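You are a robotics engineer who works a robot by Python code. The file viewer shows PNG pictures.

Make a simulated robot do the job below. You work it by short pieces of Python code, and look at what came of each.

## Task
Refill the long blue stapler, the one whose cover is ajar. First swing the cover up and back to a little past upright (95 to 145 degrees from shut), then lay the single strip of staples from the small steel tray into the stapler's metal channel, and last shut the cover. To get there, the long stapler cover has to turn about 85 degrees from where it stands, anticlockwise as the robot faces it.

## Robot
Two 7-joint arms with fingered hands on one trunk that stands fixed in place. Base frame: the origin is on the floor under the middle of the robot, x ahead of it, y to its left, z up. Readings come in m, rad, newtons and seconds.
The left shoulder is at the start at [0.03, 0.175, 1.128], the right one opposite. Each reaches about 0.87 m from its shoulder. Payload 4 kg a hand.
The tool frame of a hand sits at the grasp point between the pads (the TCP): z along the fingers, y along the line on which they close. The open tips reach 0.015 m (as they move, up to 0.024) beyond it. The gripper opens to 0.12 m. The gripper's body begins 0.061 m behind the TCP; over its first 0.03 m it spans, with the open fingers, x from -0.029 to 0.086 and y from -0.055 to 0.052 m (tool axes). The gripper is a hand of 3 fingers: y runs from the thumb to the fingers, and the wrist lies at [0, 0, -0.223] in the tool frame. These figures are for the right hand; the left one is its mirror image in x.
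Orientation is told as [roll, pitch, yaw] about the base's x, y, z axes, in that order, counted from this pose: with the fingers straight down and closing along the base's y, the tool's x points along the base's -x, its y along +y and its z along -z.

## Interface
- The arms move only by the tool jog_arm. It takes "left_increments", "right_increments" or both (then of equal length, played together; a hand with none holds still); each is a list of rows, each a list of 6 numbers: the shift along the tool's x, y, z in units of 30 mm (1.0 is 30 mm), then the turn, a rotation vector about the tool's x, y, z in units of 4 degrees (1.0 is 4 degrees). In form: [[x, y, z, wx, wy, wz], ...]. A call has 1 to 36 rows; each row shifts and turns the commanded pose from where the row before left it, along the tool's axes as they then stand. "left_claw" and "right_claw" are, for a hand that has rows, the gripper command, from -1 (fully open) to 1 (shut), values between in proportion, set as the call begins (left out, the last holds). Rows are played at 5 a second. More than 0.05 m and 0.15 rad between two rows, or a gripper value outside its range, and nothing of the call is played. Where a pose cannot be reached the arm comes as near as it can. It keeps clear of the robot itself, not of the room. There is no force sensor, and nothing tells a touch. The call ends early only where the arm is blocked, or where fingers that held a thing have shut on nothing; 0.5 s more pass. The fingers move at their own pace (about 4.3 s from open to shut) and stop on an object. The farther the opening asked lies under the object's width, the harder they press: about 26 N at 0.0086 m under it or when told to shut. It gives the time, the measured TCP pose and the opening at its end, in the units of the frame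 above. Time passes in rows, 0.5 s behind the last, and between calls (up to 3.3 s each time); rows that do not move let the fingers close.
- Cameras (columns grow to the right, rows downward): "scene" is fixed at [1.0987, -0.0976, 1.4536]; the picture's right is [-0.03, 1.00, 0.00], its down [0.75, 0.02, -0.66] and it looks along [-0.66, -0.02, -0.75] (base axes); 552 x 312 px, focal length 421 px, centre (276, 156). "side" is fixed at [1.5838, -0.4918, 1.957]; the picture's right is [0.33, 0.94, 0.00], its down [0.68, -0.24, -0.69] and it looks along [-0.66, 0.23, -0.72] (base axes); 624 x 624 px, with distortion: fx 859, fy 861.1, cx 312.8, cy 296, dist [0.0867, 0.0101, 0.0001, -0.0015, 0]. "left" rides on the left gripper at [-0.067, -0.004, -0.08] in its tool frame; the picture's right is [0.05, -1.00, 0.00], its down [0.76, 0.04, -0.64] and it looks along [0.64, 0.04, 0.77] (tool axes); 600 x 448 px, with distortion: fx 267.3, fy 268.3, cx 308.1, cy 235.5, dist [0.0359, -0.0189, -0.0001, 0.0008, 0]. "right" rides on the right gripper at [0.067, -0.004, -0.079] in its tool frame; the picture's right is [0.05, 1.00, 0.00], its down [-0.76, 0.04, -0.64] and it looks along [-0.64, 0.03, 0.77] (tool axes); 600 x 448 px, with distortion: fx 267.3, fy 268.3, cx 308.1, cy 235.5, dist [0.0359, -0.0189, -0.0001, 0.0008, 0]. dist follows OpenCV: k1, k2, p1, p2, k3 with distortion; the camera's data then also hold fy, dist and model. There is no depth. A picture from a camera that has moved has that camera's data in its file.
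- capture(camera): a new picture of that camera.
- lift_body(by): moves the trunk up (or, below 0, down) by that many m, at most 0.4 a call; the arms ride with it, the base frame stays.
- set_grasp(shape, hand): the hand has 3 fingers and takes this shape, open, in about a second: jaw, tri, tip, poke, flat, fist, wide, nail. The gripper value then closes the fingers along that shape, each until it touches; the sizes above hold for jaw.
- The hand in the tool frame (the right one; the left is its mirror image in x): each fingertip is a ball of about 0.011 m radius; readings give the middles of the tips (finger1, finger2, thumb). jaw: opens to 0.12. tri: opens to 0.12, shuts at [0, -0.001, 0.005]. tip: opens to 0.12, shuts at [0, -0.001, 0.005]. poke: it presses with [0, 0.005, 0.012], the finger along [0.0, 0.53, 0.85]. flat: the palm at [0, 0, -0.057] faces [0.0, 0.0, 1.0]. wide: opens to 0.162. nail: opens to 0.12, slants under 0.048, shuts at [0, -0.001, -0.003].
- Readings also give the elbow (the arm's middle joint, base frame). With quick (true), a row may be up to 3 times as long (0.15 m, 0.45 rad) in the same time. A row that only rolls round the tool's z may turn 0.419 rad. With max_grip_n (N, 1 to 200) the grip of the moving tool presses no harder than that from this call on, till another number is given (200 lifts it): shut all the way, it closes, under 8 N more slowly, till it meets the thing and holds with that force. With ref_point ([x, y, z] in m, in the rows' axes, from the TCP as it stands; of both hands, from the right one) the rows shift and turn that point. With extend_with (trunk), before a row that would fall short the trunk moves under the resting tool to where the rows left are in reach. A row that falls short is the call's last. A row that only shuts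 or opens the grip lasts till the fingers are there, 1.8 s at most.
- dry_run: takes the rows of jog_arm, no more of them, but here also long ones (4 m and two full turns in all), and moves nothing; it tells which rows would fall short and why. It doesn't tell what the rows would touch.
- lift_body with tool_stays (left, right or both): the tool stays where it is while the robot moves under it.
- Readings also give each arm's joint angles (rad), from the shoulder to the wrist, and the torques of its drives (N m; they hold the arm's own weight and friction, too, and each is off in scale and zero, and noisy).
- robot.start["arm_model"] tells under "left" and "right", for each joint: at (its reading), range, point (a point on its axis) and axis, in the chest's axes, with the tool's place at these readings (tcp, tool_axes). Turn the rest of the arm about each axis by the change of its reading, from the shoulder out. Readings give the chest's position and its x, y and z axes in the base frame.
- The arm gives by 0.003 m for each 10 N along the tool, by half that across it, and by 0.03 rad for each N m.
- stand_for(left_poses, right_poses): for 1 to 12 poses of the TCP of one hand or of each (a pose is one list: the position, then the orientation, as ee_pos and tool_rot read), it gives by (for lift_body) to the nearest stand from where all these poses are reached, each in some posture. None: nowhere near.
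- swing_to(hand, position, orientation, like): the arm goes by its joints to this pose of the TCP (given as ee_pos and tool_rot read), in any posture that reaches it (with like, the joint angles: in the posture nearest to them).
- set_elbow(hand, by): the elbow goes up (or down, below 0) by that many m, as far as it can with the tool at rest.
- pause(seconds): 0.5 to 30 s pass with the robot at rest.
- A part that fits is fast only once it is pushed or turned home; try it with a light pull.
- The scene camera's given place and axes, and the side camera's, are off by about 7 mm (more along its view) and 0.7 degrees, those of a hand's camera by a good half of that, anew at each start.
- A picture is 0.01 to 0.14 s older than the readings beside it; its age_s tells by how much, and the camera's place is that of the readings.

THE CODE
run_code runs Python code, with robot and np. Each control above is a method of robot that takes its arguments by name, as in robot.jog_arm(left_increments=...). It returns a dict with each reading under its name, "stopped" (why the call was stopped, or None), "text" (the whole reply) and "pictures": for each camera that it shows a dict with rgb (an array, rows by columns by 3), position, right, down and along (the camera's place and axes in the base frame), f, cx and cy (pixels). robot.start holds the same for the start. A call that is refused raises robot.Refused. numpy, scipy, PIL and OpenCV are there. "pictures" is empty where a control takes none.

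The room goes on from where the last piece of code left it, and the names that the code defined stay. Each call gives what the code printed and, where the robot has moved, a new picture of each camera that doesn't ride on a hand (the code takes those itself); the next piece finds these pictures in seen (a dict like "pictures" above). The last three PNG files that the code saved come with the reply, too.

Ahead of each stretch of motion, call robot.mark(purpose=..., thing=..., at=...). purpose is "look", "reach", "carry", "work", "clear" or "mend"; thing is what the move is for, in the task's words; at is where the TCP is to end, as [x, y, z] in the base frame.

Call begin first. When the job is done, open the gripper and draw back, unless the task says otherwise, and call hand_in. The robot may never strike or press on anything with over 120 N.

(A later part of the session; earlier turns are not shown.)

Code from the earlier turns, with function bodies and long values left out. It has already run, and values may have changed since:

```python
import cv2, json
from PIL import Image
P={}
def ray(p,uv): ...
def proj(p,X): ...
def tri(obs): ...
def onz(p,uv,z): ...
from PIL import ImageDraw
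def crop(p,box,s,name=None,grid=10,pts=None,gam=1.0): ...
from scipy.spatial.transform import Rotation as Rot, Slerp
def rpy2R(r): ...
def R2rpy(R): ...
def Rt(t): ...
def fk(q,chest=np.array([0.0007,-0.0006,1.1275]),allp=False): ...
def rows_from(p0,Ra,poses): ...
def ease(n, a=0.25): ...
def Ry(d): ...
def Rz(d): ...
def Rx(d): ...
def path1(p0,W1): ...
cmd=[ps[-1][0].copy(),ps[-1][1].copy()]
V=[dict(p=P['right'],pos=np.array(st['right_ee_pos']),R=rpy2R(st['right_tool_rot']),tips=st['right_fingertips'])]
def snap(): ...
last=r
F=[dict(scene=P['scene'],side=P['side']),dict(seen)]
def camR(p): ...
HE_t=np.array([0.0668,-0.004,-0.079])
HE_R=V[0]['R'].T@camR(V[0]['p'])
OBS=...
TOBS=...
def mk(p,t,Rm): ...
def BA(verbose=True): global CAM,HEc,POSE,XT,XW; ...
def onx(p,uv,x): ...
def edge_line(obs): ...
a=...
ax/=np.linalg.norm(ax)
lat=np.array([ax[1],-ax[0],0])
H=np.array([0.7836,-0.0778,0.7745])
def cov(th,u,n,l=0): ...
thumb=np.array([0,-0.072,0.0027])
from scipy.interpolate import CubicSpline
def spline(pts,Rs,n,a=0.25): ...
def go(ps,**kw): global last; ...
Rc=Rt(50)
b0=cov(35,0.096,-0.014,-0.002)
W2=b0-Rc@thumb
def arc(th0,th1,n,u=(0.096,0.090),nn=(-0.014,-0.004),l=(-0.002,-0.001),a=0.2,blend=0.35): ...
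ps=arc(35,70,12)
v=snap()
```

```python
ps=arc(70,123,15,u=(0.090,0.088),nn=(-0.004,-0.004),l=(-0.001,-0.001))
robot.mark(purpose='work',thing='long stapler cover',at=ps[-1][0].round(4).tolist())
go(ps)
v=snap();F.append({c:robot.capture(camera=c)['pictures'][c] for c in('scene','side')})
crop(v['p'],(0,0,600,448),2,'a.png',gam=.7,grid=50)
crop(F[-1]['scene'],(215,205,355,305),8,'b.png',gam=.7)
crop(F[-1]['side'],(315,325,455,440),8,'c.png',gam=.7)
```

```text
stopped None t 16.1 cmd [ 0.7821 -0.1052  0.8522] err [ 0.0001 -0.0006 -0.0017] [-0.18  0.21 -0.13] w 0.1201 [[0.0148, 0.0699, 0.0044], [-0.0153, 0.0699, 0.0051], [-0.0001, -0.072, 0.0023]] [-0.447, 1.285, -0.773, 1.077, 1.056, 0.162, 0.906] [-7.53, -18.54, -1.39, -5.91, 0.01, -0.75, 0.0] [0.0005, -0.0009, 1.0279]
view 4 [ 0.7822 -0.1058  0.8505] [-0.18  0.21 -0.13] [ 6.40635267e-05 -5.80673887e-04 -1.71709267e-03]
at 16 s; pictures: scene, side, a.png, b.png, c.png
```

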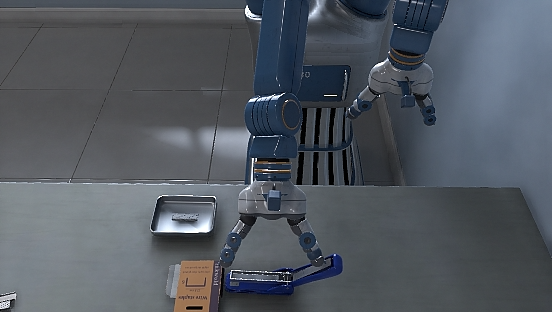

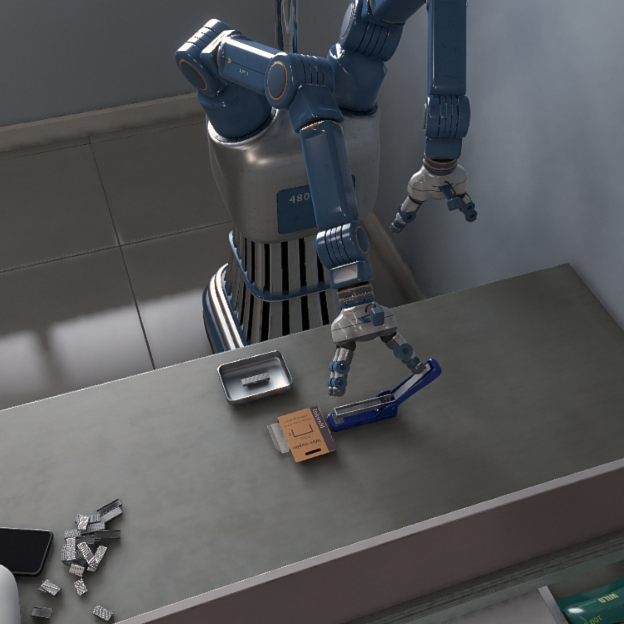

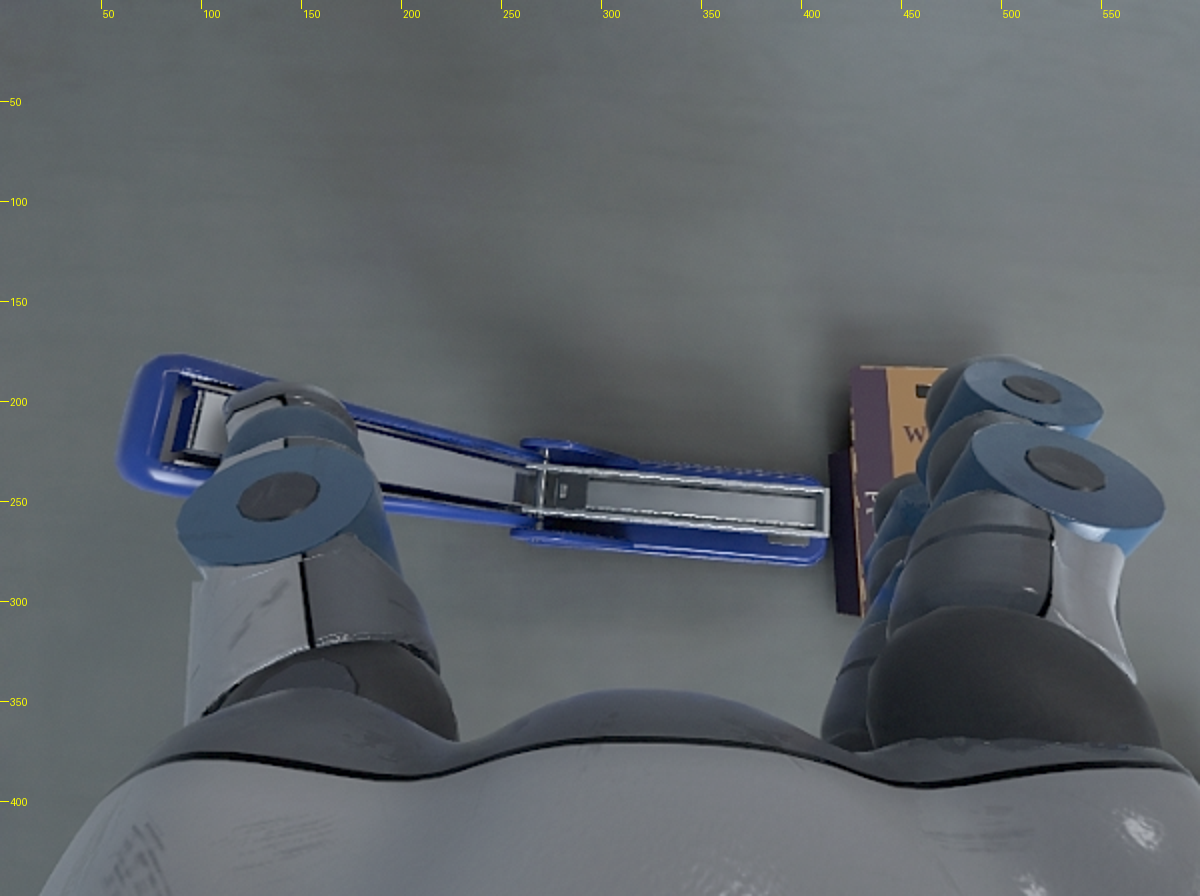

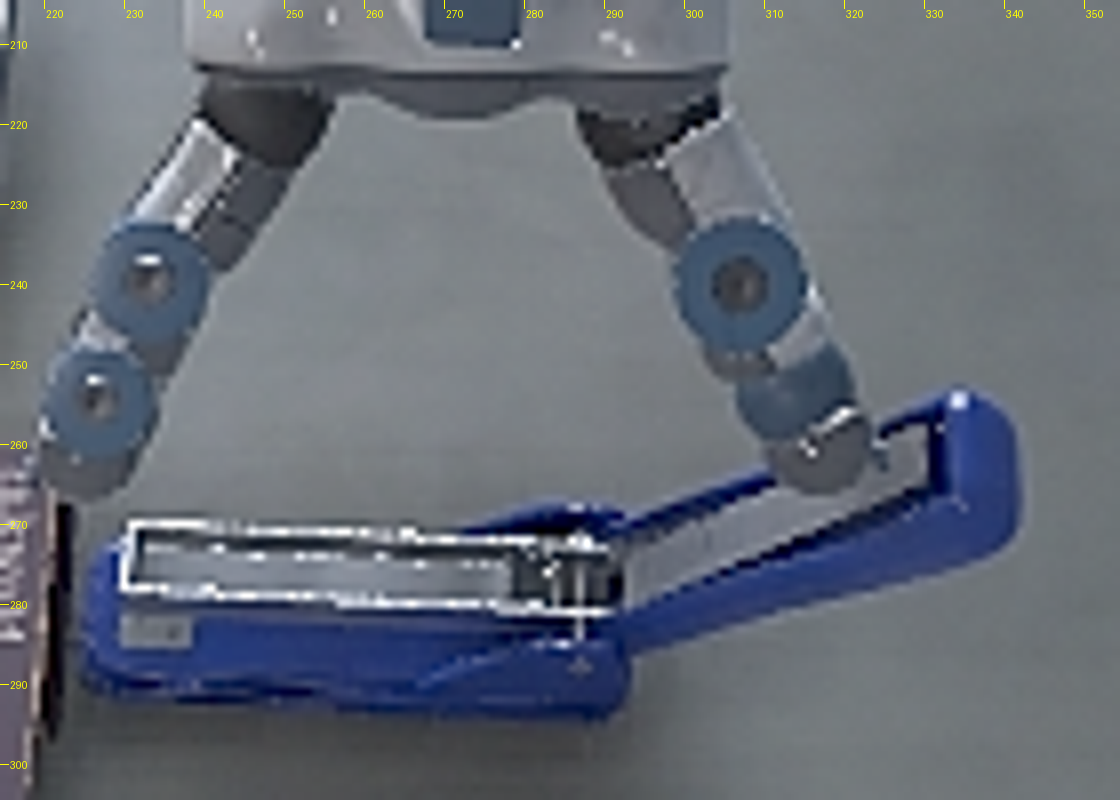

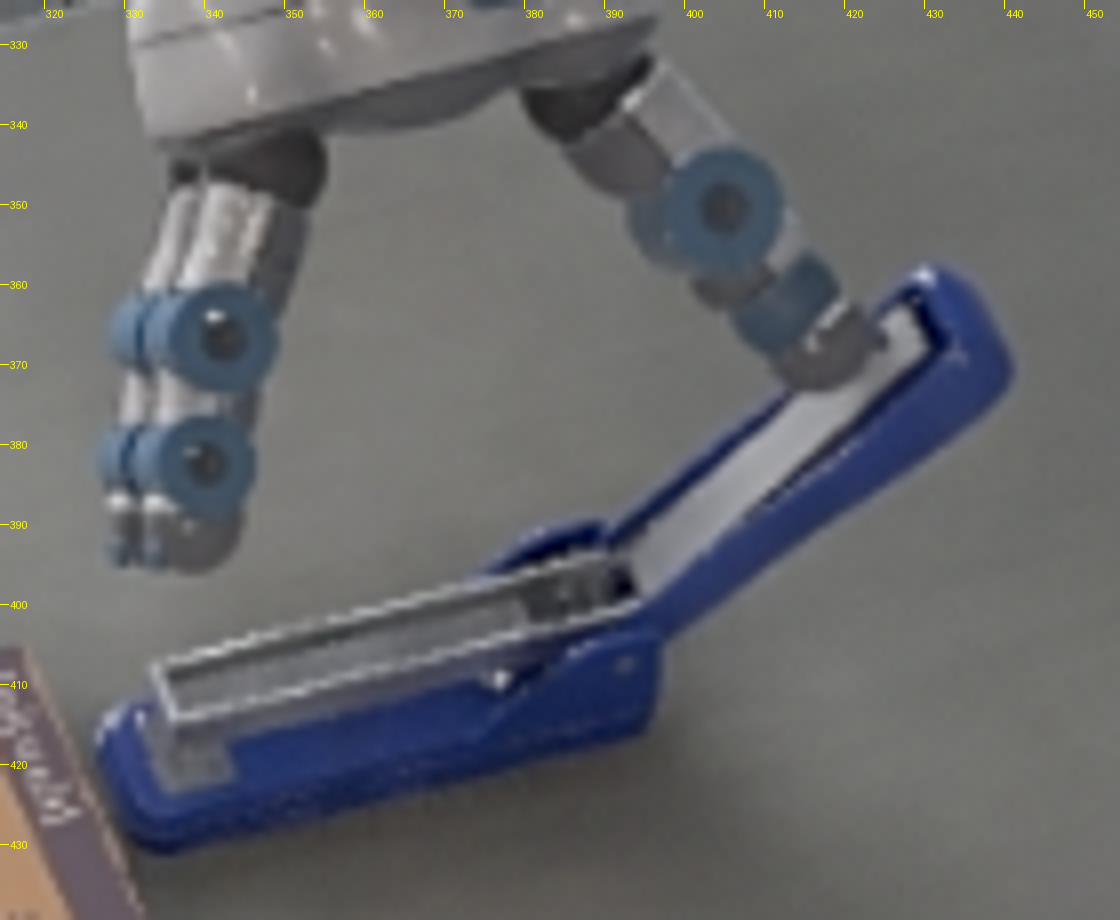

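```python
def side_by(ims,name):
    W=sum(i.width for i in ims);Hh=max(i.height for i in ims);o=Image.new('RGB',(W,Hh));x=0
    for i in ims:o.paste(i,(x,0));x+=i.width
    o.save(name)
def stack(ims,name):
    W=max(i.width for i in ims);Hh=sum(i.height for i in ims);o=Image.new('RGB',(W,Hh));y=0
    for i in ims:o.paste(i,(0,y));y+=i.height
    o.save(name)
stack([crop(V[4]['p'],(250,215,340,275),12,gam=.8,grid=5),crop(V[4]['p'],(335,228,425,288),12,gam=.8,grid=5)],'a.png')
stack([crop(V[3]['p'],(220,222,320,278),11,gam=.8,grid=5),crop(V[3]['p'],(315,175,435,265),8,gam=.8,grid=5)],'b.png')
stack([crop(V[2]['p'],(170,205,260,262),11,gam=.8,grid=5),crop(V[2]['p'],(260,150,400,250),7,gam=.8,grid=5)],'c.png')
```

```text
at 16 s; pictures: a.png, b.png, c.png
```

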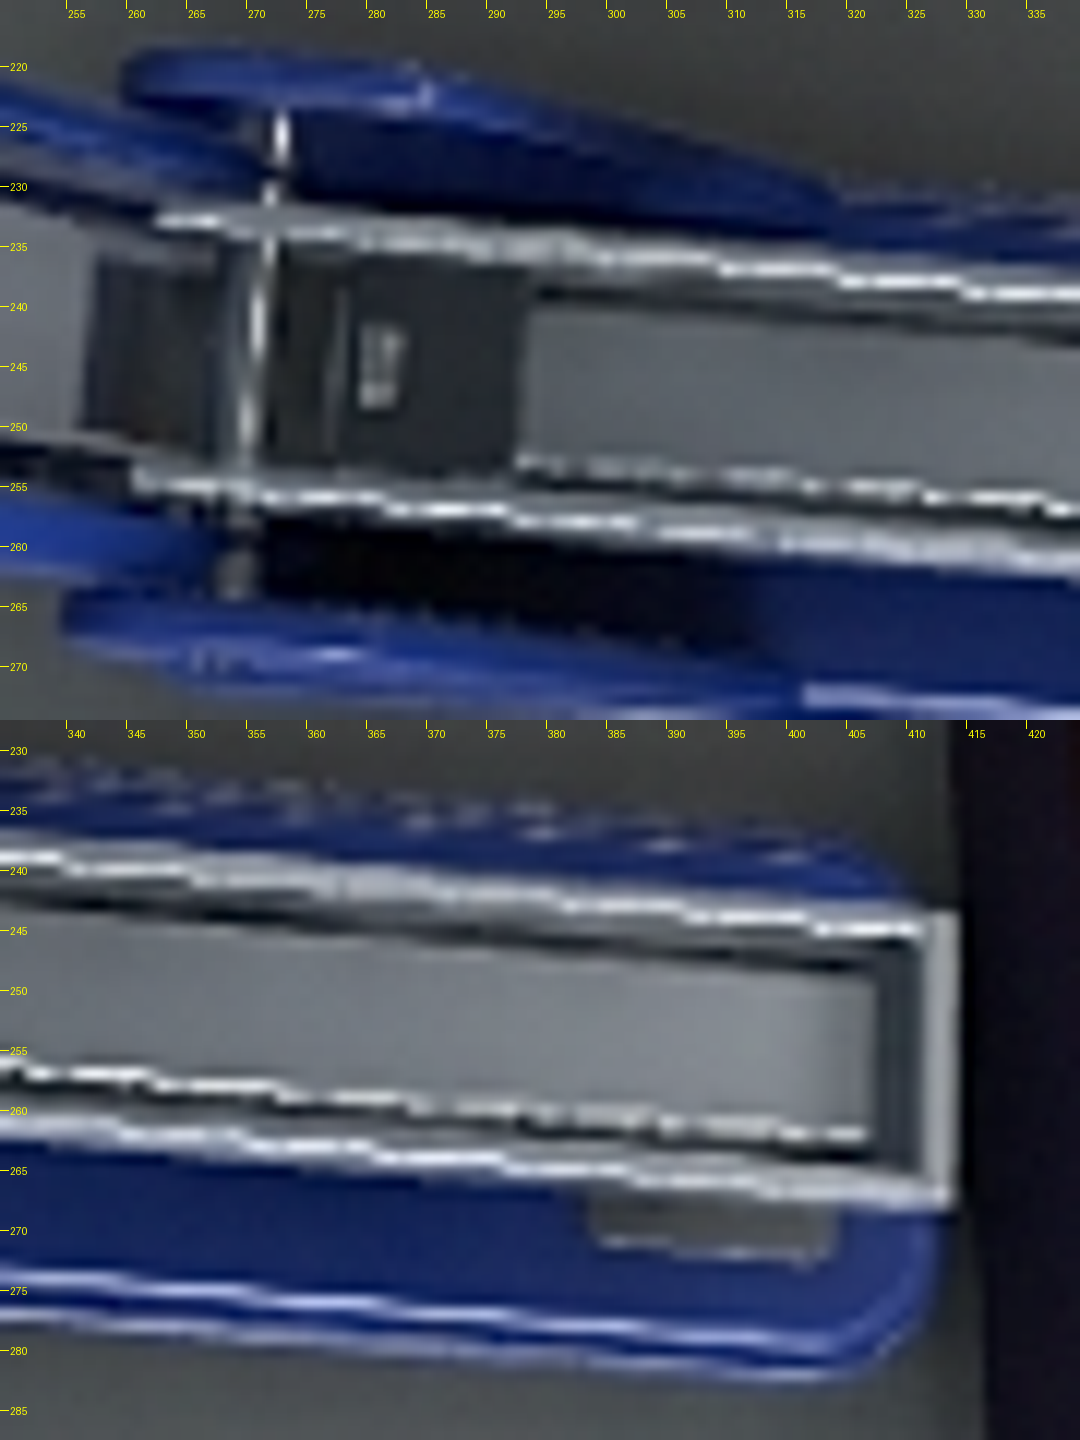

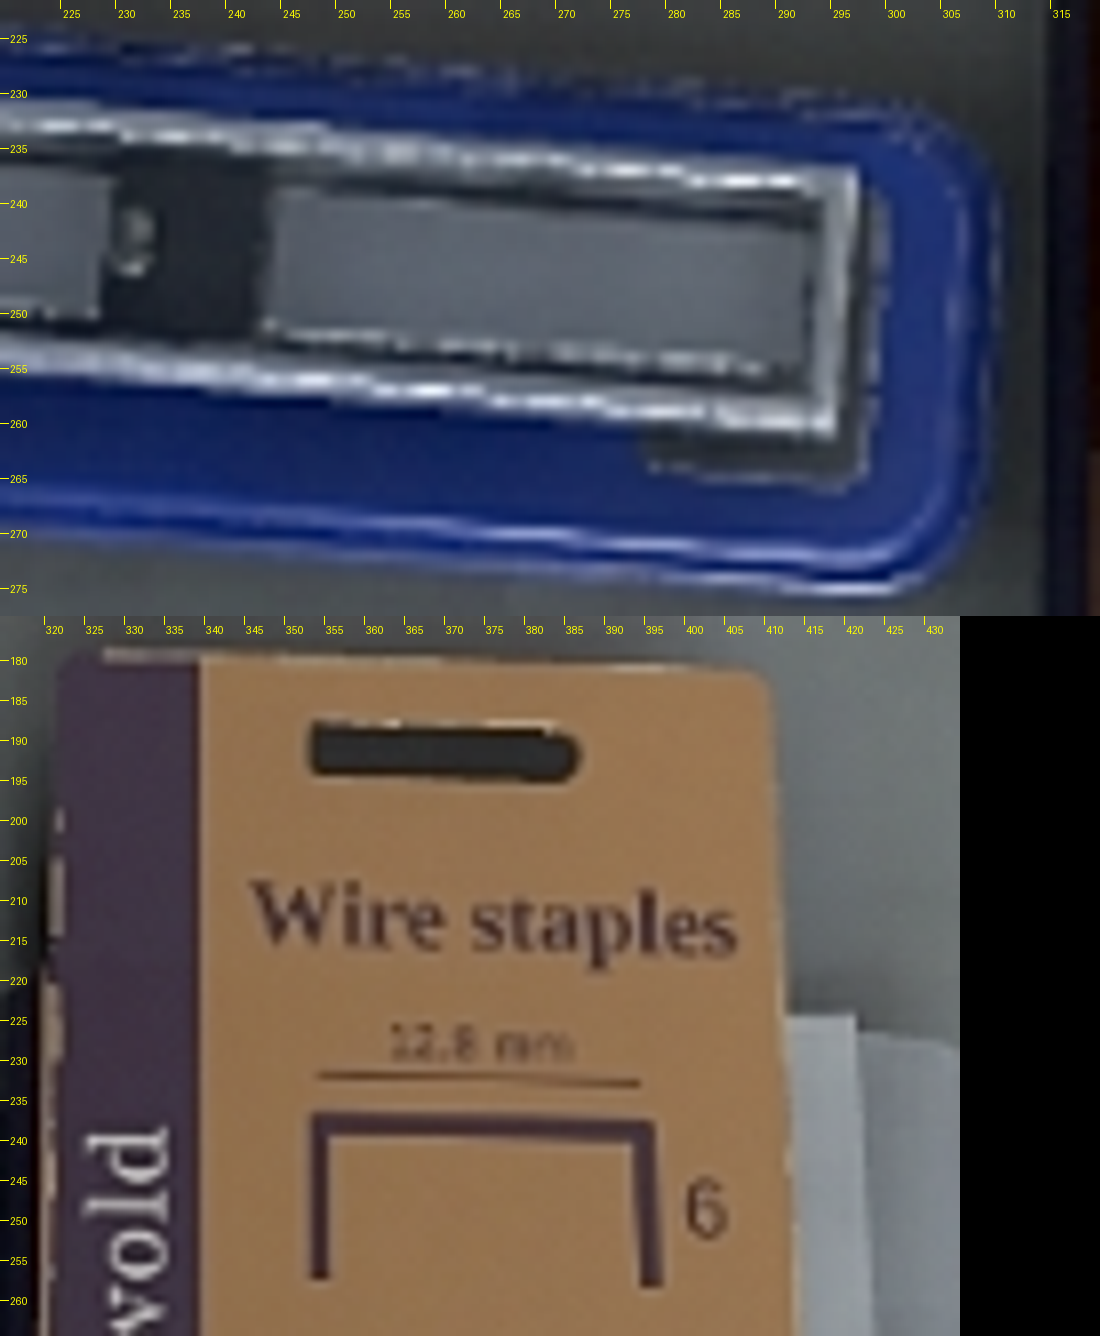

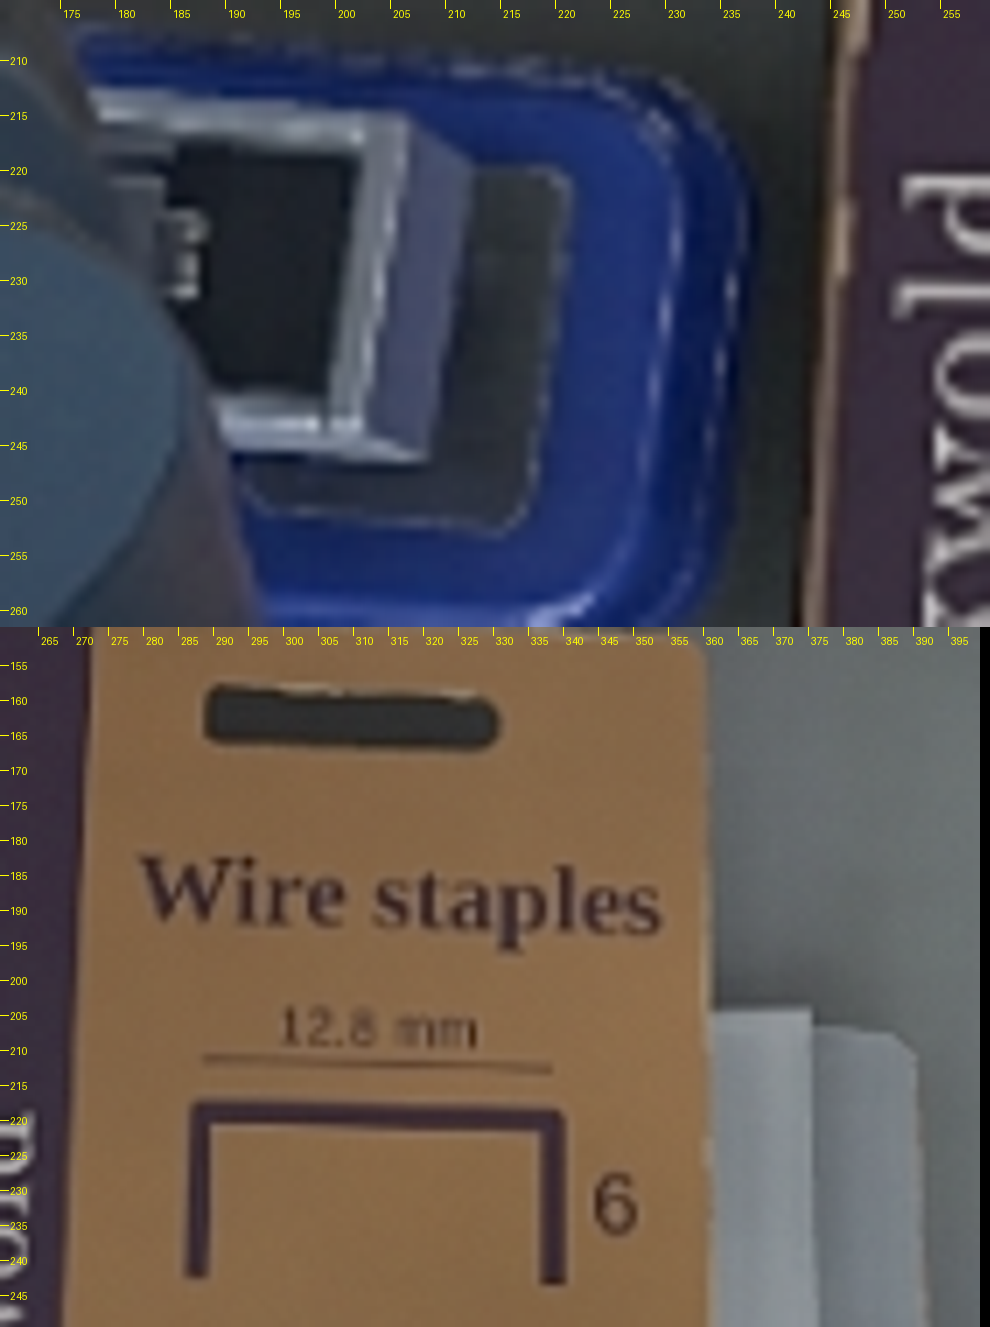

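```python
def setest(v):
    p=v['p'];pc=p['position']-v['R']@HE_t
    print('reading',v['pos'],'from cam',pc.round(4),np.degrees(Rot.from_matrix(camR(p)@HE_R.T@v['R'].T).as_rotvec()).round(2))
    v['est']=(v['pos'],v['R'])
for v in V[2:]:setest(v)
for k,o in {'chN':{2:(201,242),3:(294.2,259.5),4:(412.3,266.9)},'chF':{2:(204.5,216.8),3:(296,238),4:(412.9,244.9)},
 'symB':{2:(288.2,218.7),3:(354.3,237.8)},'symA':{2:(338.5,220),3:(395,239)},'slot':{2:(309.8,162.4),3:(370,191.4)},'flapF':{2:(375.4,203.8),3:(421.4,224.3)}}.items():OBS[k].update(o)
TOBS['thK'].update({('S',2):(225.3,245.7),('D',2):(329.5,380.2),('S',3):(255.7,235.6),('D',3):(359.6,358.8),('S',4):(307,240),('D',4):(405,350.3)})
TOBS['f1M'].update({('S',4):(233.2,239.5),('D',4):(342.2,366.5)});TOBS['f1D'].update({('S',4):(226.7,254.6),('D',4):(340.2,382.5)})
TOBS['thB'].update({('S',3):(266,255.4),('D',3):(372,375.6),('S',4):(317.4,259.4),('D',4):(417,366.6)})
BA()
zt=(XW['chN'][2]+XW['chF'][2])/2
def ortho(cam,c,z,e1,e2,L,W,res=0.0001,rgb=None):
    a=np.arange(-L/2,L/2,res);b=np.arange(-W/2,W/2,res)
    A,B=np.meshgrid(a,b);X=np.array([c[0],c[1],z])+A[...,None]*e1+B[...,None]*e2
    uv=proj(cam,X.reshape(-1,3)).reshape(A.shape+(2,)).astype(np.float32)
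    return cv2.remap(cam['rgb'] if rgb is None else rgb,uv[...,0],uv[...,1],cv2.INTER_CUBIC)
for uv in [(411.3,256),(293,245.5),(270,244.3),(300,235.4),(300,257.7),(400,243.9),(400,266)]:print(uv,onz(CAM[4],uv,zt).round(4))
A_=(onz(CAM[4],(300,235.4),zt)+onz(CAM[4],(300,257.7),zt))/2;B_=(onz(CAM[4],(400,243.9),zt)+onz(CAM[4],(400,266),zt))/2
ax=(A_-B_)/np.linalg.norm(A_-B_);lat=np.array([ax[1],-ax[0],0]);print(ax)
o=ortho(CAM[4],(A_+B_)/2,zt,-ax,-lat,0.11,0.03)
pr=o[:,250:850].mean((1,2));
import matplotlib;matplotlib.use('Agg');import matplotlib.pyplot as plt
fig,a=plt.subplots(2,1,figsize=(12,9));a[0].imshow(o,extent=(-55,55,15,-15));a[1].plot(np.arange(len(pr))*.1-15,pr);a[1].set_xticks(range(-12,13));a[1].grid();plt.savefig('a.png');plt.close()
```

```text
reading [ 0.7772 -0.2367  0.8197] from cam [ 0.7758 -0.2376  0.8194] [-0.13 -0.1  -0.03]
reading [ 0.779  -0.1864  0.8588] from cam [ 0.78   -0.1871  0.8585] [-0.03  0.05 -0.01]
reading [ 0.7822 -0.1058  0.8505] from cam [ 0.7816 -0.1088  0.851 ] [-0.13 -0.1   0.06]
symA [ 0.7938 -0.2537  0.7662] {'S': [-0.3, 0.0], 'D': [0.1, -0.1], 0: [-0.1, -0.2], 1: [-0.3, 0.1], 2: [-0.1, -0.0], 3: [0.1, -0.2]}
symB [ 0.7932 -0.2219  0.7661] {'S': [0.1, -0.0], 'D': [0.1, -0.0], 0: [-0.4, 0.1], 1: [-0.1, 0.1], 2: [-0.1, -0.0], 3: [0.0, 0.1]}
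slot [ 0.8314 -0.2341  0.7661] {'S': [0.1, 0.0], 'D': [0.0, -0.0], 0: [-0.3, 0.2], 1: [-0.1, 0.1], 2: [0.1, 0.1], 3: [-0.1, -0.0]}
chN [ 0.7733 -0.1762  0.7836] {'S': [0.2, 0.3], 'D': [-0.3, -0.1], 0: [0.4, 0.1], 1: [0.3, 0.0], 2: [0.0, 0.6], 3: [-0.2, -0.3], 4: [0.2, -0.4]}
chF [ 0.7877 -0.1768  0.7843] {'S': [-0.0, -0.2], 'D': [0.1, 0.2], 0: [-0.2, -0.3], 1: [-0.1, -0.2], 2: [-0.0, -0.3], 3: [-0.2, 0.4], 4: [0.2, 0.1]}
s-n [ 0.643  -0.3047  0.7608] {'S': [0.1, 0.1], 'D': [0.1, 0.0], 0: [0.4, -0.1], 1: [0.7, -0.0]}
s+n [ 0.643  -0.2546  0.7601] {'S': [-0.4, -0.1], 'D': [0.1, 0.1], 0: [0.0, -0.1], 1: [-0.3, -0.1]}
s+f [ 0.6556 -0.2545  0.76  ] {'S': [-0.2, -0.1], 'D': [0.3, 0.1], 0: [-0.0, -0.1], 1: [0.0, -0.0]}
s-f [ 0.6557 -0.3046  0.7605] {'S': [-0.0, 0.1], 'D': [-0.1, -0.1], 0: [0.1, 0.0], 1: [-0.1, -0.0]}
flapF [ 0.8096 -0.2808  0.7534] {'S': [0.1, -0.0], 0: [0.1, 0.2], 1: [0.2, 0.0], 'D': [-0.3, 0.0], 2: [-0.3, 0.1], 3: [-0.0, -0.2]}
pinF [ 0.8013 -0.0805  0.7789] {'S': [0.1, 0.1], 'D': [-0.1, -0.1]}
thK [ 0.0119 -0.0552 -0.0285] {'H': [-0.1, 0.2], ('S', 1): [0.1, -0.2], ('D', 1): [-0.1, -0.2], ('S', 2): [0.0, 0.2], ('D', 2): [-0.1, 0.0], ('S', 3): [-0.2, 0.1], ('D', 3): [0.0, -0.0], ('S', 4): [0.2, 0.0], ('D', 4): [0.0, 0.1]}
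f1M [ 0.0254  0.0576 -0.03  ] {'H': [-0.0, -0.0], ('S', 1): [0.1, -0.3], ('D', 1): [-0.4, 0.1], ('S', 4): [-0.0, 0.0], ('D', 4): [0.4, 0.1]}
f1D [ 0.0245  0.0672 -0.0066] {'H': [0.0, 0.2], ('S', 1): [-0.1, -0.2], ('D', 1): [0.0, 0.1], ('S', 4): [-0.1, 0.2], ('D', 4): [0.2, -0.1]}
thB [ 0.0001 -0.0718  0.0033] {('S', 1): [0.3, 0.1], ('D', 1): [0.2, -0.1], ('S', 3): [0.2, -0.3], ('D', 3): [0.0, -0.2], ('S', 4): [-0.4, -0.2], ('D', 4): [-0.2, 0.2]}
f1B [0.015  0.0707 0.0043] {('S', 1): [0.2, 0.3]}
he [ 2.82 -2.88 -9.83  0.3   0.45 -0.2 ]
S,D [ 0.65  7.43 -1.32 -0.33  0.05 -0.55  3.29 -0.49  2.23 -0.15  0.01  0.11]
[[-0.2   0.19 -0.06  0.07  0.06 -0.03]
 [ 0.51 -0.64 -0.17 -0.08  0.06 -0.01]
 [-0.78  0.4   0.02  0.05  0.03  0.04]
 [ 0.75  0.44 -0.28  0.   -0.05  0.  ]
 [-0.28 -0.51  0.53 -0.02 -0.05 -0.01]]
sd he [1.06 0.7  0.69 0.17 0.17 0.17] pts [0.62 0.52 0.96 0.62 0.51 0.96 0.66 0.54 0.95 0.61 0.5  0.94 0.62 0.5
 0.94 0.63 0.64 1.08]
(411.3, 256) [ 0.7803 -0.1755  0.784 ]
(293, 245.5) [ 0.7838 -0.0956  0.784 ]
(270, 244.3) [ 0.784  -0.0802  0.784 ]
(300, 235.4) [ 0.7909 -0.1     0.784 ]
(300, 257.7) [ 0.7759 -0.1006  0.784 ]
(400, 243.9) [ 0.7881 -0.168   0.784 ]
(400, 266) [ 0.7732 -0.1676  0.784 ]
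[0.03973953 0.99921007 0.        ]
Traceback (most recent call last):
  File "code15", line 24, in <module>
    import matplotlib;matplotlib.use('Agg');import matplotlib.pyplot as plt
    ^^^^^^^^^^^^^^^^^
ModuleNotFoundError: No module named 'matplotlib'
at 16 s; pictures: none, as the robot has not moved
```

```python
print([(round(i*.1-15,1),int(pr[i])) for i in range(55,250,3)])
def oimg(o,res=0.0001,step=5,gam=.8):
    im=Image.fromarray((255*(o/255.)**gam).astype(np.uint8));d=ImageDraw.Draw(im);h,w=o.shape[:2];k=1e-3/res
    for m in range(-200,201,step):
        x=w/2+m*k;y=h/2+m*k
        if 0<=x<w:d.line([(x,0),(x,8)],fill='yellow');d.text((x+2,8),str(m),fill='yellow')
        if 0<=y<h:d.line([(0,y),(8,y)],fill='yellow');d.text((10,y-5),str(m),fill='yellow')
    return im
sc=np.mean([XW[k] for k in('s-n','s+n','s+f','s-f')],0);print(sc)
o2=ortho(CAM[1],sc,sc[2],np.array([0,-1.,0]),np.array([-1.,0,0]),0.11,0.03)
stack([oimg(o),oimg(o2)],'a.png')
def withrgb(k,i): 
    c=dict(CAM[k]);c['rgb']=F[i]['scene' if k=='S' else 'side']['rgb'];return c
# plate under the cover: two ends
a1=tri([(CAM['S'],(330.5,261.3)),(CAM['D'],(428.5,365.5)),(CAM[4],(98,210))]);a2=tri([(CAM['S'],(292.5,276.5)),(CAM['D'],(393.7,396.7)),(CAM[4],(256.5,243))])
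print(a1,a2);d=a1[0]-a2[0];print(np.degrees(np.arctan2(d[2],-d[1])))
print('pin',tri([(CAM['S'],(287,279.5)),(CAM[4],(270,244.3))]))
print('rail front',tri([(CAM[3],(293,248.8)),(CAM[4],(407.2,255.8))]))
crop(V[1]['p'],(90,45,210,130),10,'b.png',gam=.7,grid=5)
```

```text
[(-9.5, 28), (-9.2, 27), (-8.9, 36), (-8.6, 59), (-8.3, 86), (-8.0, 109), (-7.7, 135), (-7.4, 164), (-7.1, 171), (-6.8, 140), (-6.5, 95), (-6.2, 69), (-5.9, 63), (-5.6, 57), (-5.3, 41), (-5.0, 27), (-4.7, 28), (-4.4, 47), (-4.1, 73), (-3.8, 91), (-3.5, 97), (-3.2, 94), (-2.9, 92), (-2.6, 91), (-2.3, 92), (-2.0, 92), (-1.7, 92), (-1.4, 93), (-1.1, 94), (-0.8, 94), (-0.5, 95), (-0.2, 95), (0.1, 95), (0.4, 95), (0.7, 95), (1.0, 95), (1.3, 95), (1.6, 95), (1.9, 95), (2.2, 95), (2.5, 95), (2.8, 94), (3.1, 92), (3.4, 88), (3.7, 86), (4.0, 100), (4.3, 133), (4.6, 156), (4.9, 136), (5.2, 84), (5.5, 39), (5.8, 29), (6.1, 49), (6.4, 78), (6.7, 97), (7.0, 115), (7.3, 146), (7.6, 177), (7.9, 177), (8.2, 141), (8.5, 93), (8.8, 54), (9.1, 31), (9.4, 22), (9.7, 24)]
[ 0.64930902 -0.27960222  0.76034809]
(array([ 0.78662891, -0.01358185,  0.84616116]), [array([-0.2, -0. ]), array([ 0.2, -0.1]), array([0.7, 0.1])]) (array([ 0.78423026, -0.07143766,  0.78385463]), [array([0. , 0.5]), array([-0. , -0.4]), array([0.3, 0.3])])
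132.87877531745443
pin (array([ 0.78515476, -0.08001514,  0.77601738]), [array([ 0.4, -0.1]), array([ 0.9, -0.1])])
rail front (array([ 0.78104839, -0.1750586 ,  0.77826582]), [array([-0. ,  0.1]), array([ 0. , -0.1])])
at 16 s; pictures: a.png, b.png
```

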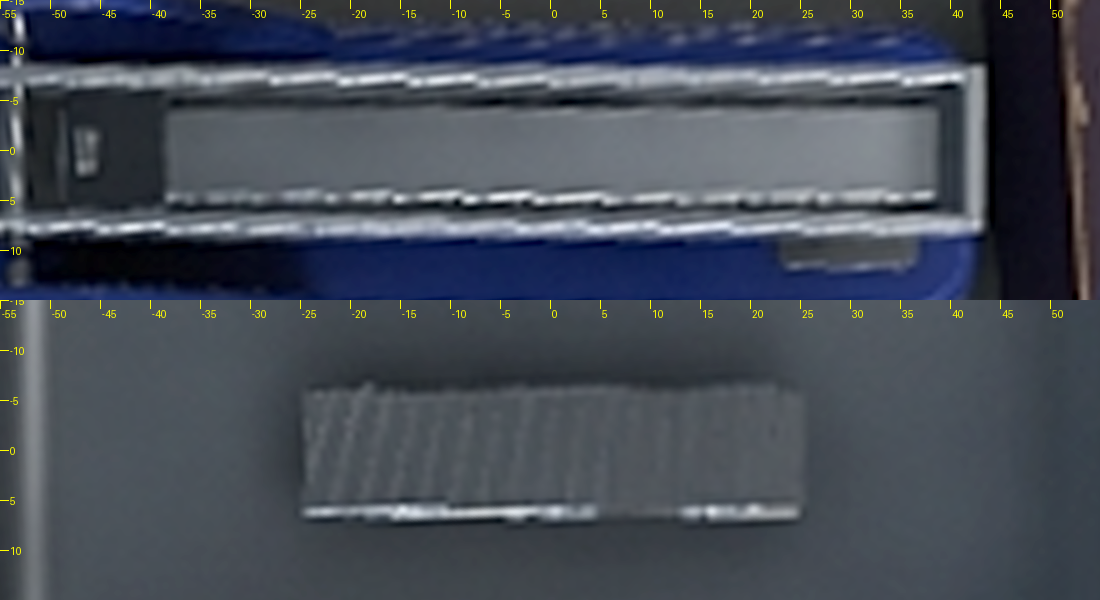

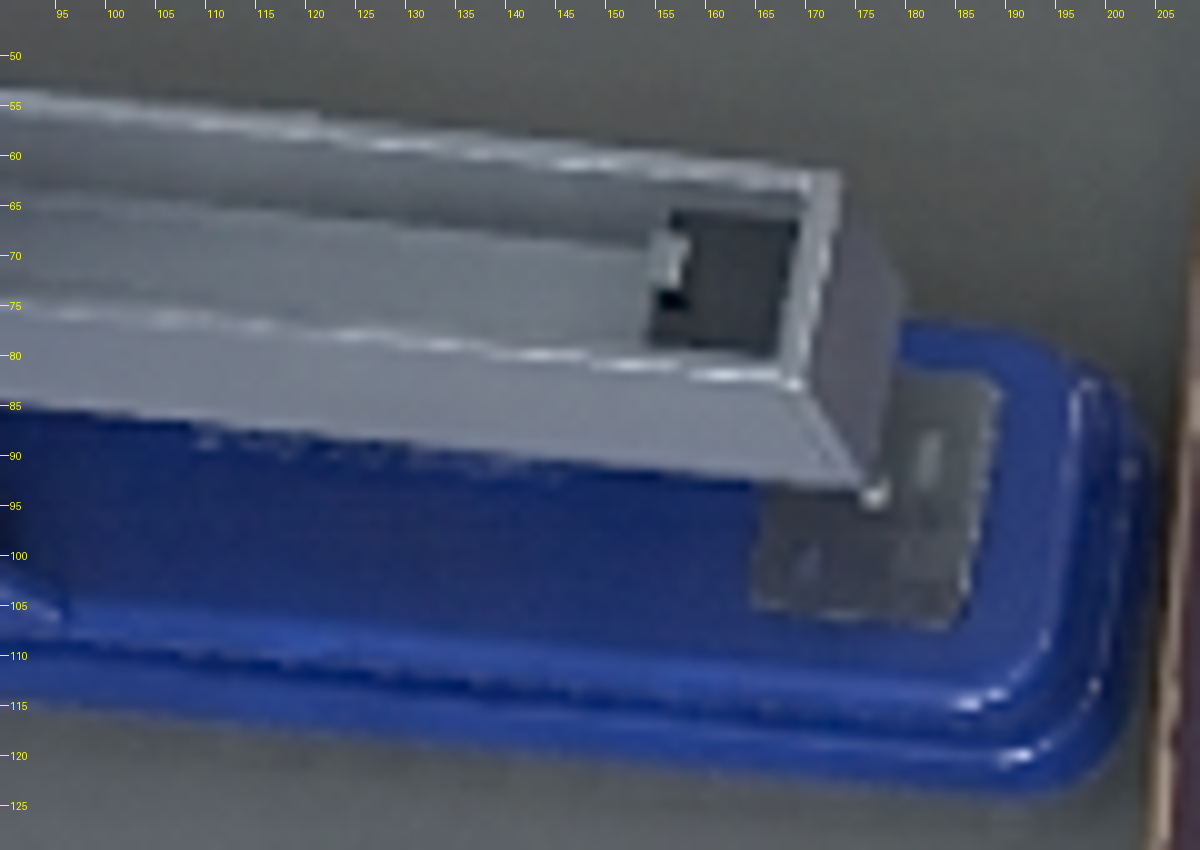

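```python
def line3(obs,ys,axis=1):
    A=[];b=[]
    for c,(u1,u2) in obs:
        o,d1=ray(CAM[c],u1);_,d2=ray(CAM[c],u2);n=np.cross(d1,d2);n/=np.linalg.norm(n);A.append(n);b.append(n@o)
    A=np.array(A);b=np.array(b);oth=[i for i in range(3) if i!=axis];out=[]
    for y in ys:
        s=np.linalg.lstsq(A[:,oth],b-A[:,axis]*y,rcond=None)[0];X=np.zeros(3);X[oth]=s;X[axis]=y;out.append((X.round(4),((A@X-b)*1e3).round(1)))
    return out
print('rim near',line3([(1,[(240,338.3),(380,343)]),('S',[(163,194.8),(212,196.2)]),('D',[(224,364),(274,350.5)]),(0,[(311,158.8),(378,162)])],[-0.28]))
print('rim far',line3([(1,[(245,210.7),(385,217.5)]),('S',[(156,231.3),(205,232.5)]),('D',[(235,399.6),(286,385.3)]),(0,[(309,208.6),(369,211.3)])],[-0.28]))
print('rim -y',line3([(1,[(400.3,235),(402.5,322)]),('S',[(156.4,200),(150,226.5)]),('D',[(217.7,371),(227,397)]),(0,[(303.7,166),(302,202)])],[0.65],0))
print('rim +y',line3([(1,[(229,226),(221,320)]),('S',[(215.3,200),(212.3,227)]),('D',[(281.5,354.5),(291,378)]),(0,[(386,168),(376.5,206)])],[0.65],0))
print('table edge',line3([(1,[(0,394),(50,396)]),('S',[(130,183.7),(235,184.5)]),('D',[(202,357.5),(340,322.5)]),(0,[(300,116.5),(450,127)])],[-0.2]))
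stack([crop(P['scene'],(166,206,204,228),24,grid=2),crop(P['side'],(236,367,274,392),24,grid=2)],'a.png')
crop(V[0]['p'],(318,171,364,195),24,'b.png',grid=2)
```

```text
rim near [(array([ 0.6077, -0.28  ,  0.7695]), array([-0.3,  0. , -0.2, -0.2]))]
rim far [(array([ 0.6907, -0.28  ,  0.7693]), array([-0.2, -0.2,  0.2, -0.1]))]
rim -y [(array([ 0.65  , -0.3387,  0.7703]), array([ 0.1,  0.1, -0.2,  0.3]))]
rim +y [(array([ 0.65  , -0.2214,  0.7707]), array([0.2, 0. , 0. , 0.1]))]
table edge [(array([ 0.5626, -0.2   ,  0.7465]), array([1.3, 0.9, 0. , 0.5]))]
at 16 s; pictures: a.png, b.png
```

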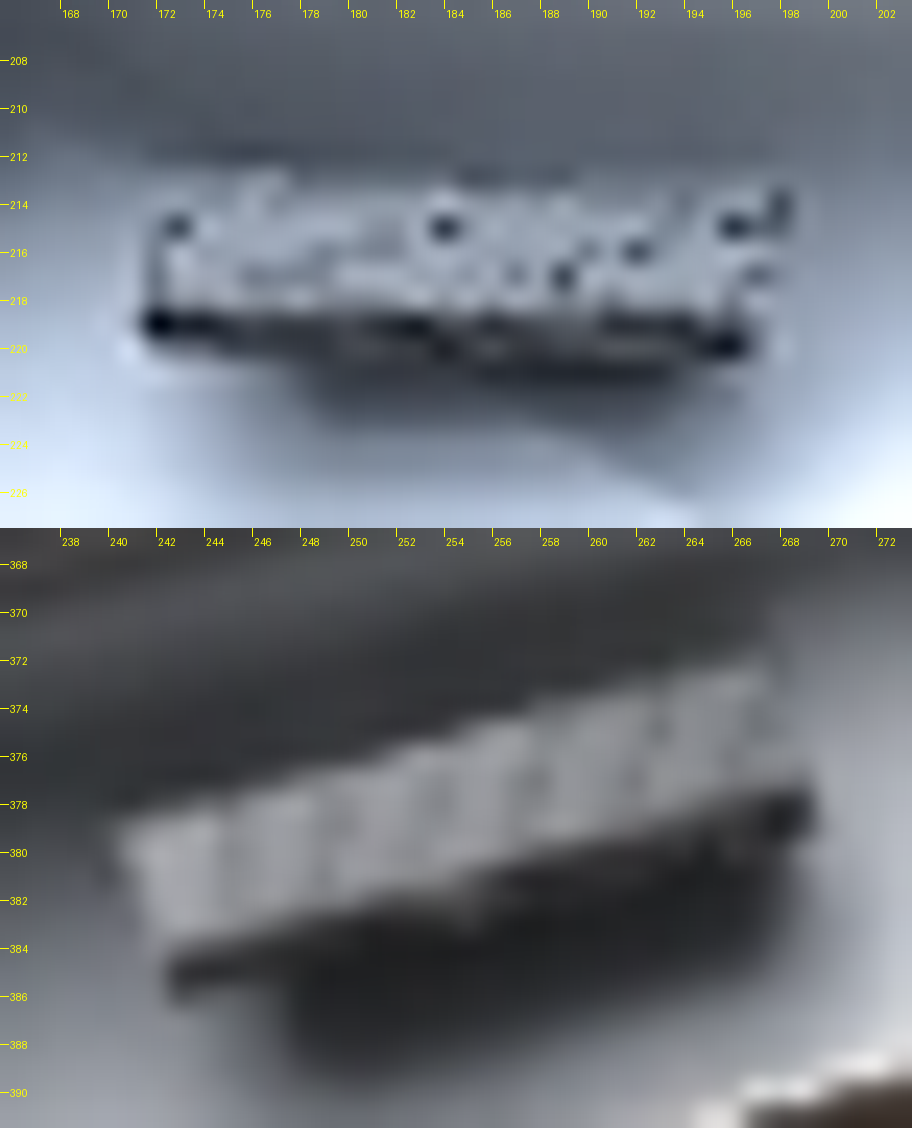

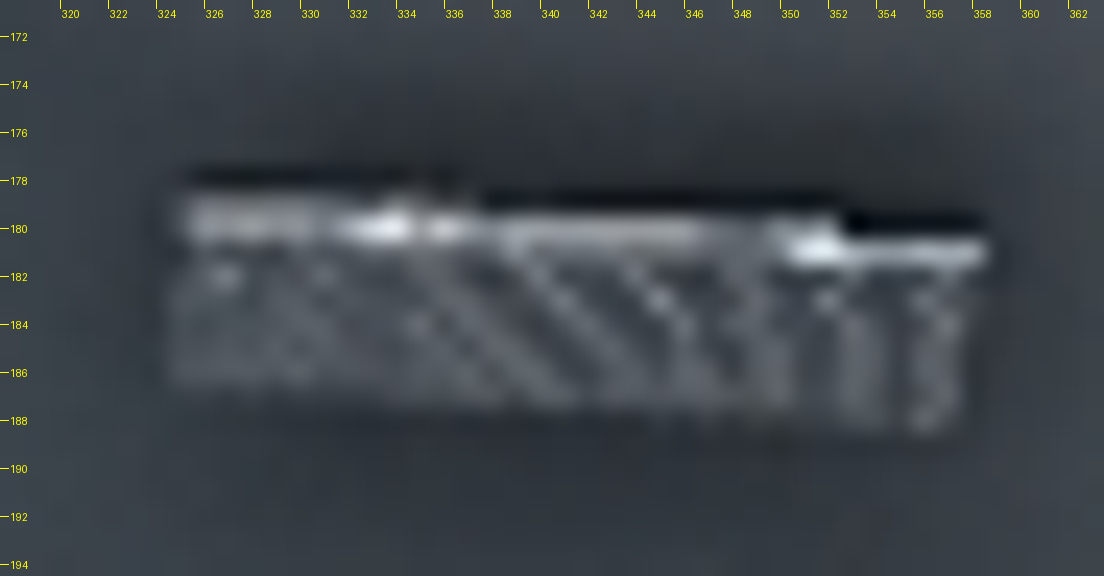

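```python
RT,RF=0.0118,0.010
def pinch_pose(c,e,Tt,Ft,t=42,hT=0.0055,hF=0.0043):
    """c: middle of the strip's top, e: unit vector from thumb end to finger end. returns TCP pose"""
    up=np.array([0,0,1.]);e=np.array(e,float);e/=np.linalg.norm(e)
    L=np.linalg.norm(Ft-Tt);dz=hF-hT
    ew=e*np.sqrt(1-(dz/L)**2)+up*dz/L
    fw=np.cross(up,e);fw/=np.linalg.norm(fw)      # forward (+x)
    dn=np.cross(fw,ew)
    zw=fw*np.sin(np.radians(t))+dn*np.cos(np.radians(t))
    et=(Ft-Tt)/L;zt_=np.array([0,0,1.])-et*et[2];zt_/=np.linalg.norm(zt_)
    Rm=np.array([ew,zw,np.cross(ew,zw)]).T@np.array([et,zt_,np.cross(et,zt_)])
    aT=np.sqrt(RT**2-hT**2);aF=np.sqrt(RF**2-hF**2)
    mid=np.array(c)+e*(aF-aT)/2+up*(hT+hF)/2
    return mid-Rm@((Tt+Ft)/2),Rm
Tt=np.array([0,-0.035,0.010]);Ft=np.array([-0.0153,0.0328,0.014])
pg,Rg=pinch_pose(sc,[0,-1,0],Tt,Ft);print(pg,Rg,pg+Rg@Tt,pg+Rg@Ft)
chf=np.array([0.7803,-0.1755,zt]);chc=chf+ax*0.0405
pp,Rp=pinch_pose(chc+[0,0,0.004],-ax,Tt,Ft);print(pp)
hov=pg+[0,0,0.022]
ps=spline([cmd[0],cmd[0]+[-0.012,-0.035,0.004],hov+[0.012,0.018,0.022],hov],[cmd[1],cmd[1],Rg,Rg],18)
print(robot.dry_run(right_increments=rows_from(cmd[0],cmd[1],ps+[(pg,Rg),(pg+[0,0,.05],Rg),(pp+[0,0,.02],Rp),(pp,Rp),(pp+[0.005,0,-0.003],Rp)]))['text'])
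robot.mark(purpose='reach',thing='strip of staples',at=pg.round(4).tolist())
go(ps,right_claw=1-0.054/0.06)
def look(boxS,boxD,s=9):
    v=snap();F.append({c:robot.capture(camera=c)['pictures'][c] for c in('scene','side')});setest(v)
    crop(v['p'],(0,0,600,448),2,'a.png',gam=.7,grid=50)
    crop(F[-1]['scene'],boxS,s,'b.png',gam=.7)
    crop(F[-1]['side'],boxD,s,'c.png',gam=.7)
look((130,150,245,245),(195,315,310,410))
```

```text
[ 0.64704176 -0.2778391   0.77930063] [[ 0.73337895  0.1260855   0.66802527]
 [ 0.20864358 -0.97697159 -0.04465828]
 [ 0.64701095  0.17213063 -0.74279733]] [ 0.64930902 -0.24409167  0.76584809] [ 0.64930902 -0.31370123  0.76464809]
[ 0.77971405 -0.13318016  0.80691646]
every row is in reach
right fingertips at the last pose, as now bent (base frame): [[0.805, -0.201, 0.822], [0.783, -0.206, 0.802], [0.781, -0.064, 0.789]]
stopped None t 19.9 cmd [ 0.647  -0.2778  0.8013] err [ 0.0002 -0.0008  0.0002] [-0.19 -0.19 -0.29] w 0.0543 [[0.0152, 0.0366, 0.0051], [-0.0147, 0.0369, 0.005], [-0.0001, -0.039, 0.0032]] [0.204, 0.824, -0.031, 1.682, 0.62, -0.218, 0.363] [-6.39, -16.16, 4.04, -4.39, -0.22, -0.43, 0.01] [0.0005, -0.0008, 1.028]
view 5 [ 0.6472 -0.2786  0.8015] [-0.19 -0.19 -0.29] [ 0.00015824 -0.0007609   0.00019937]
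reading [ 0.6472 -0.2786  0.8015] from cam [ 0.6463 -0.2791  0.7998] [ 0.   -0.09  0.14]
at 20 s; pictures: scene, side, a.png, b.png, c.png
```

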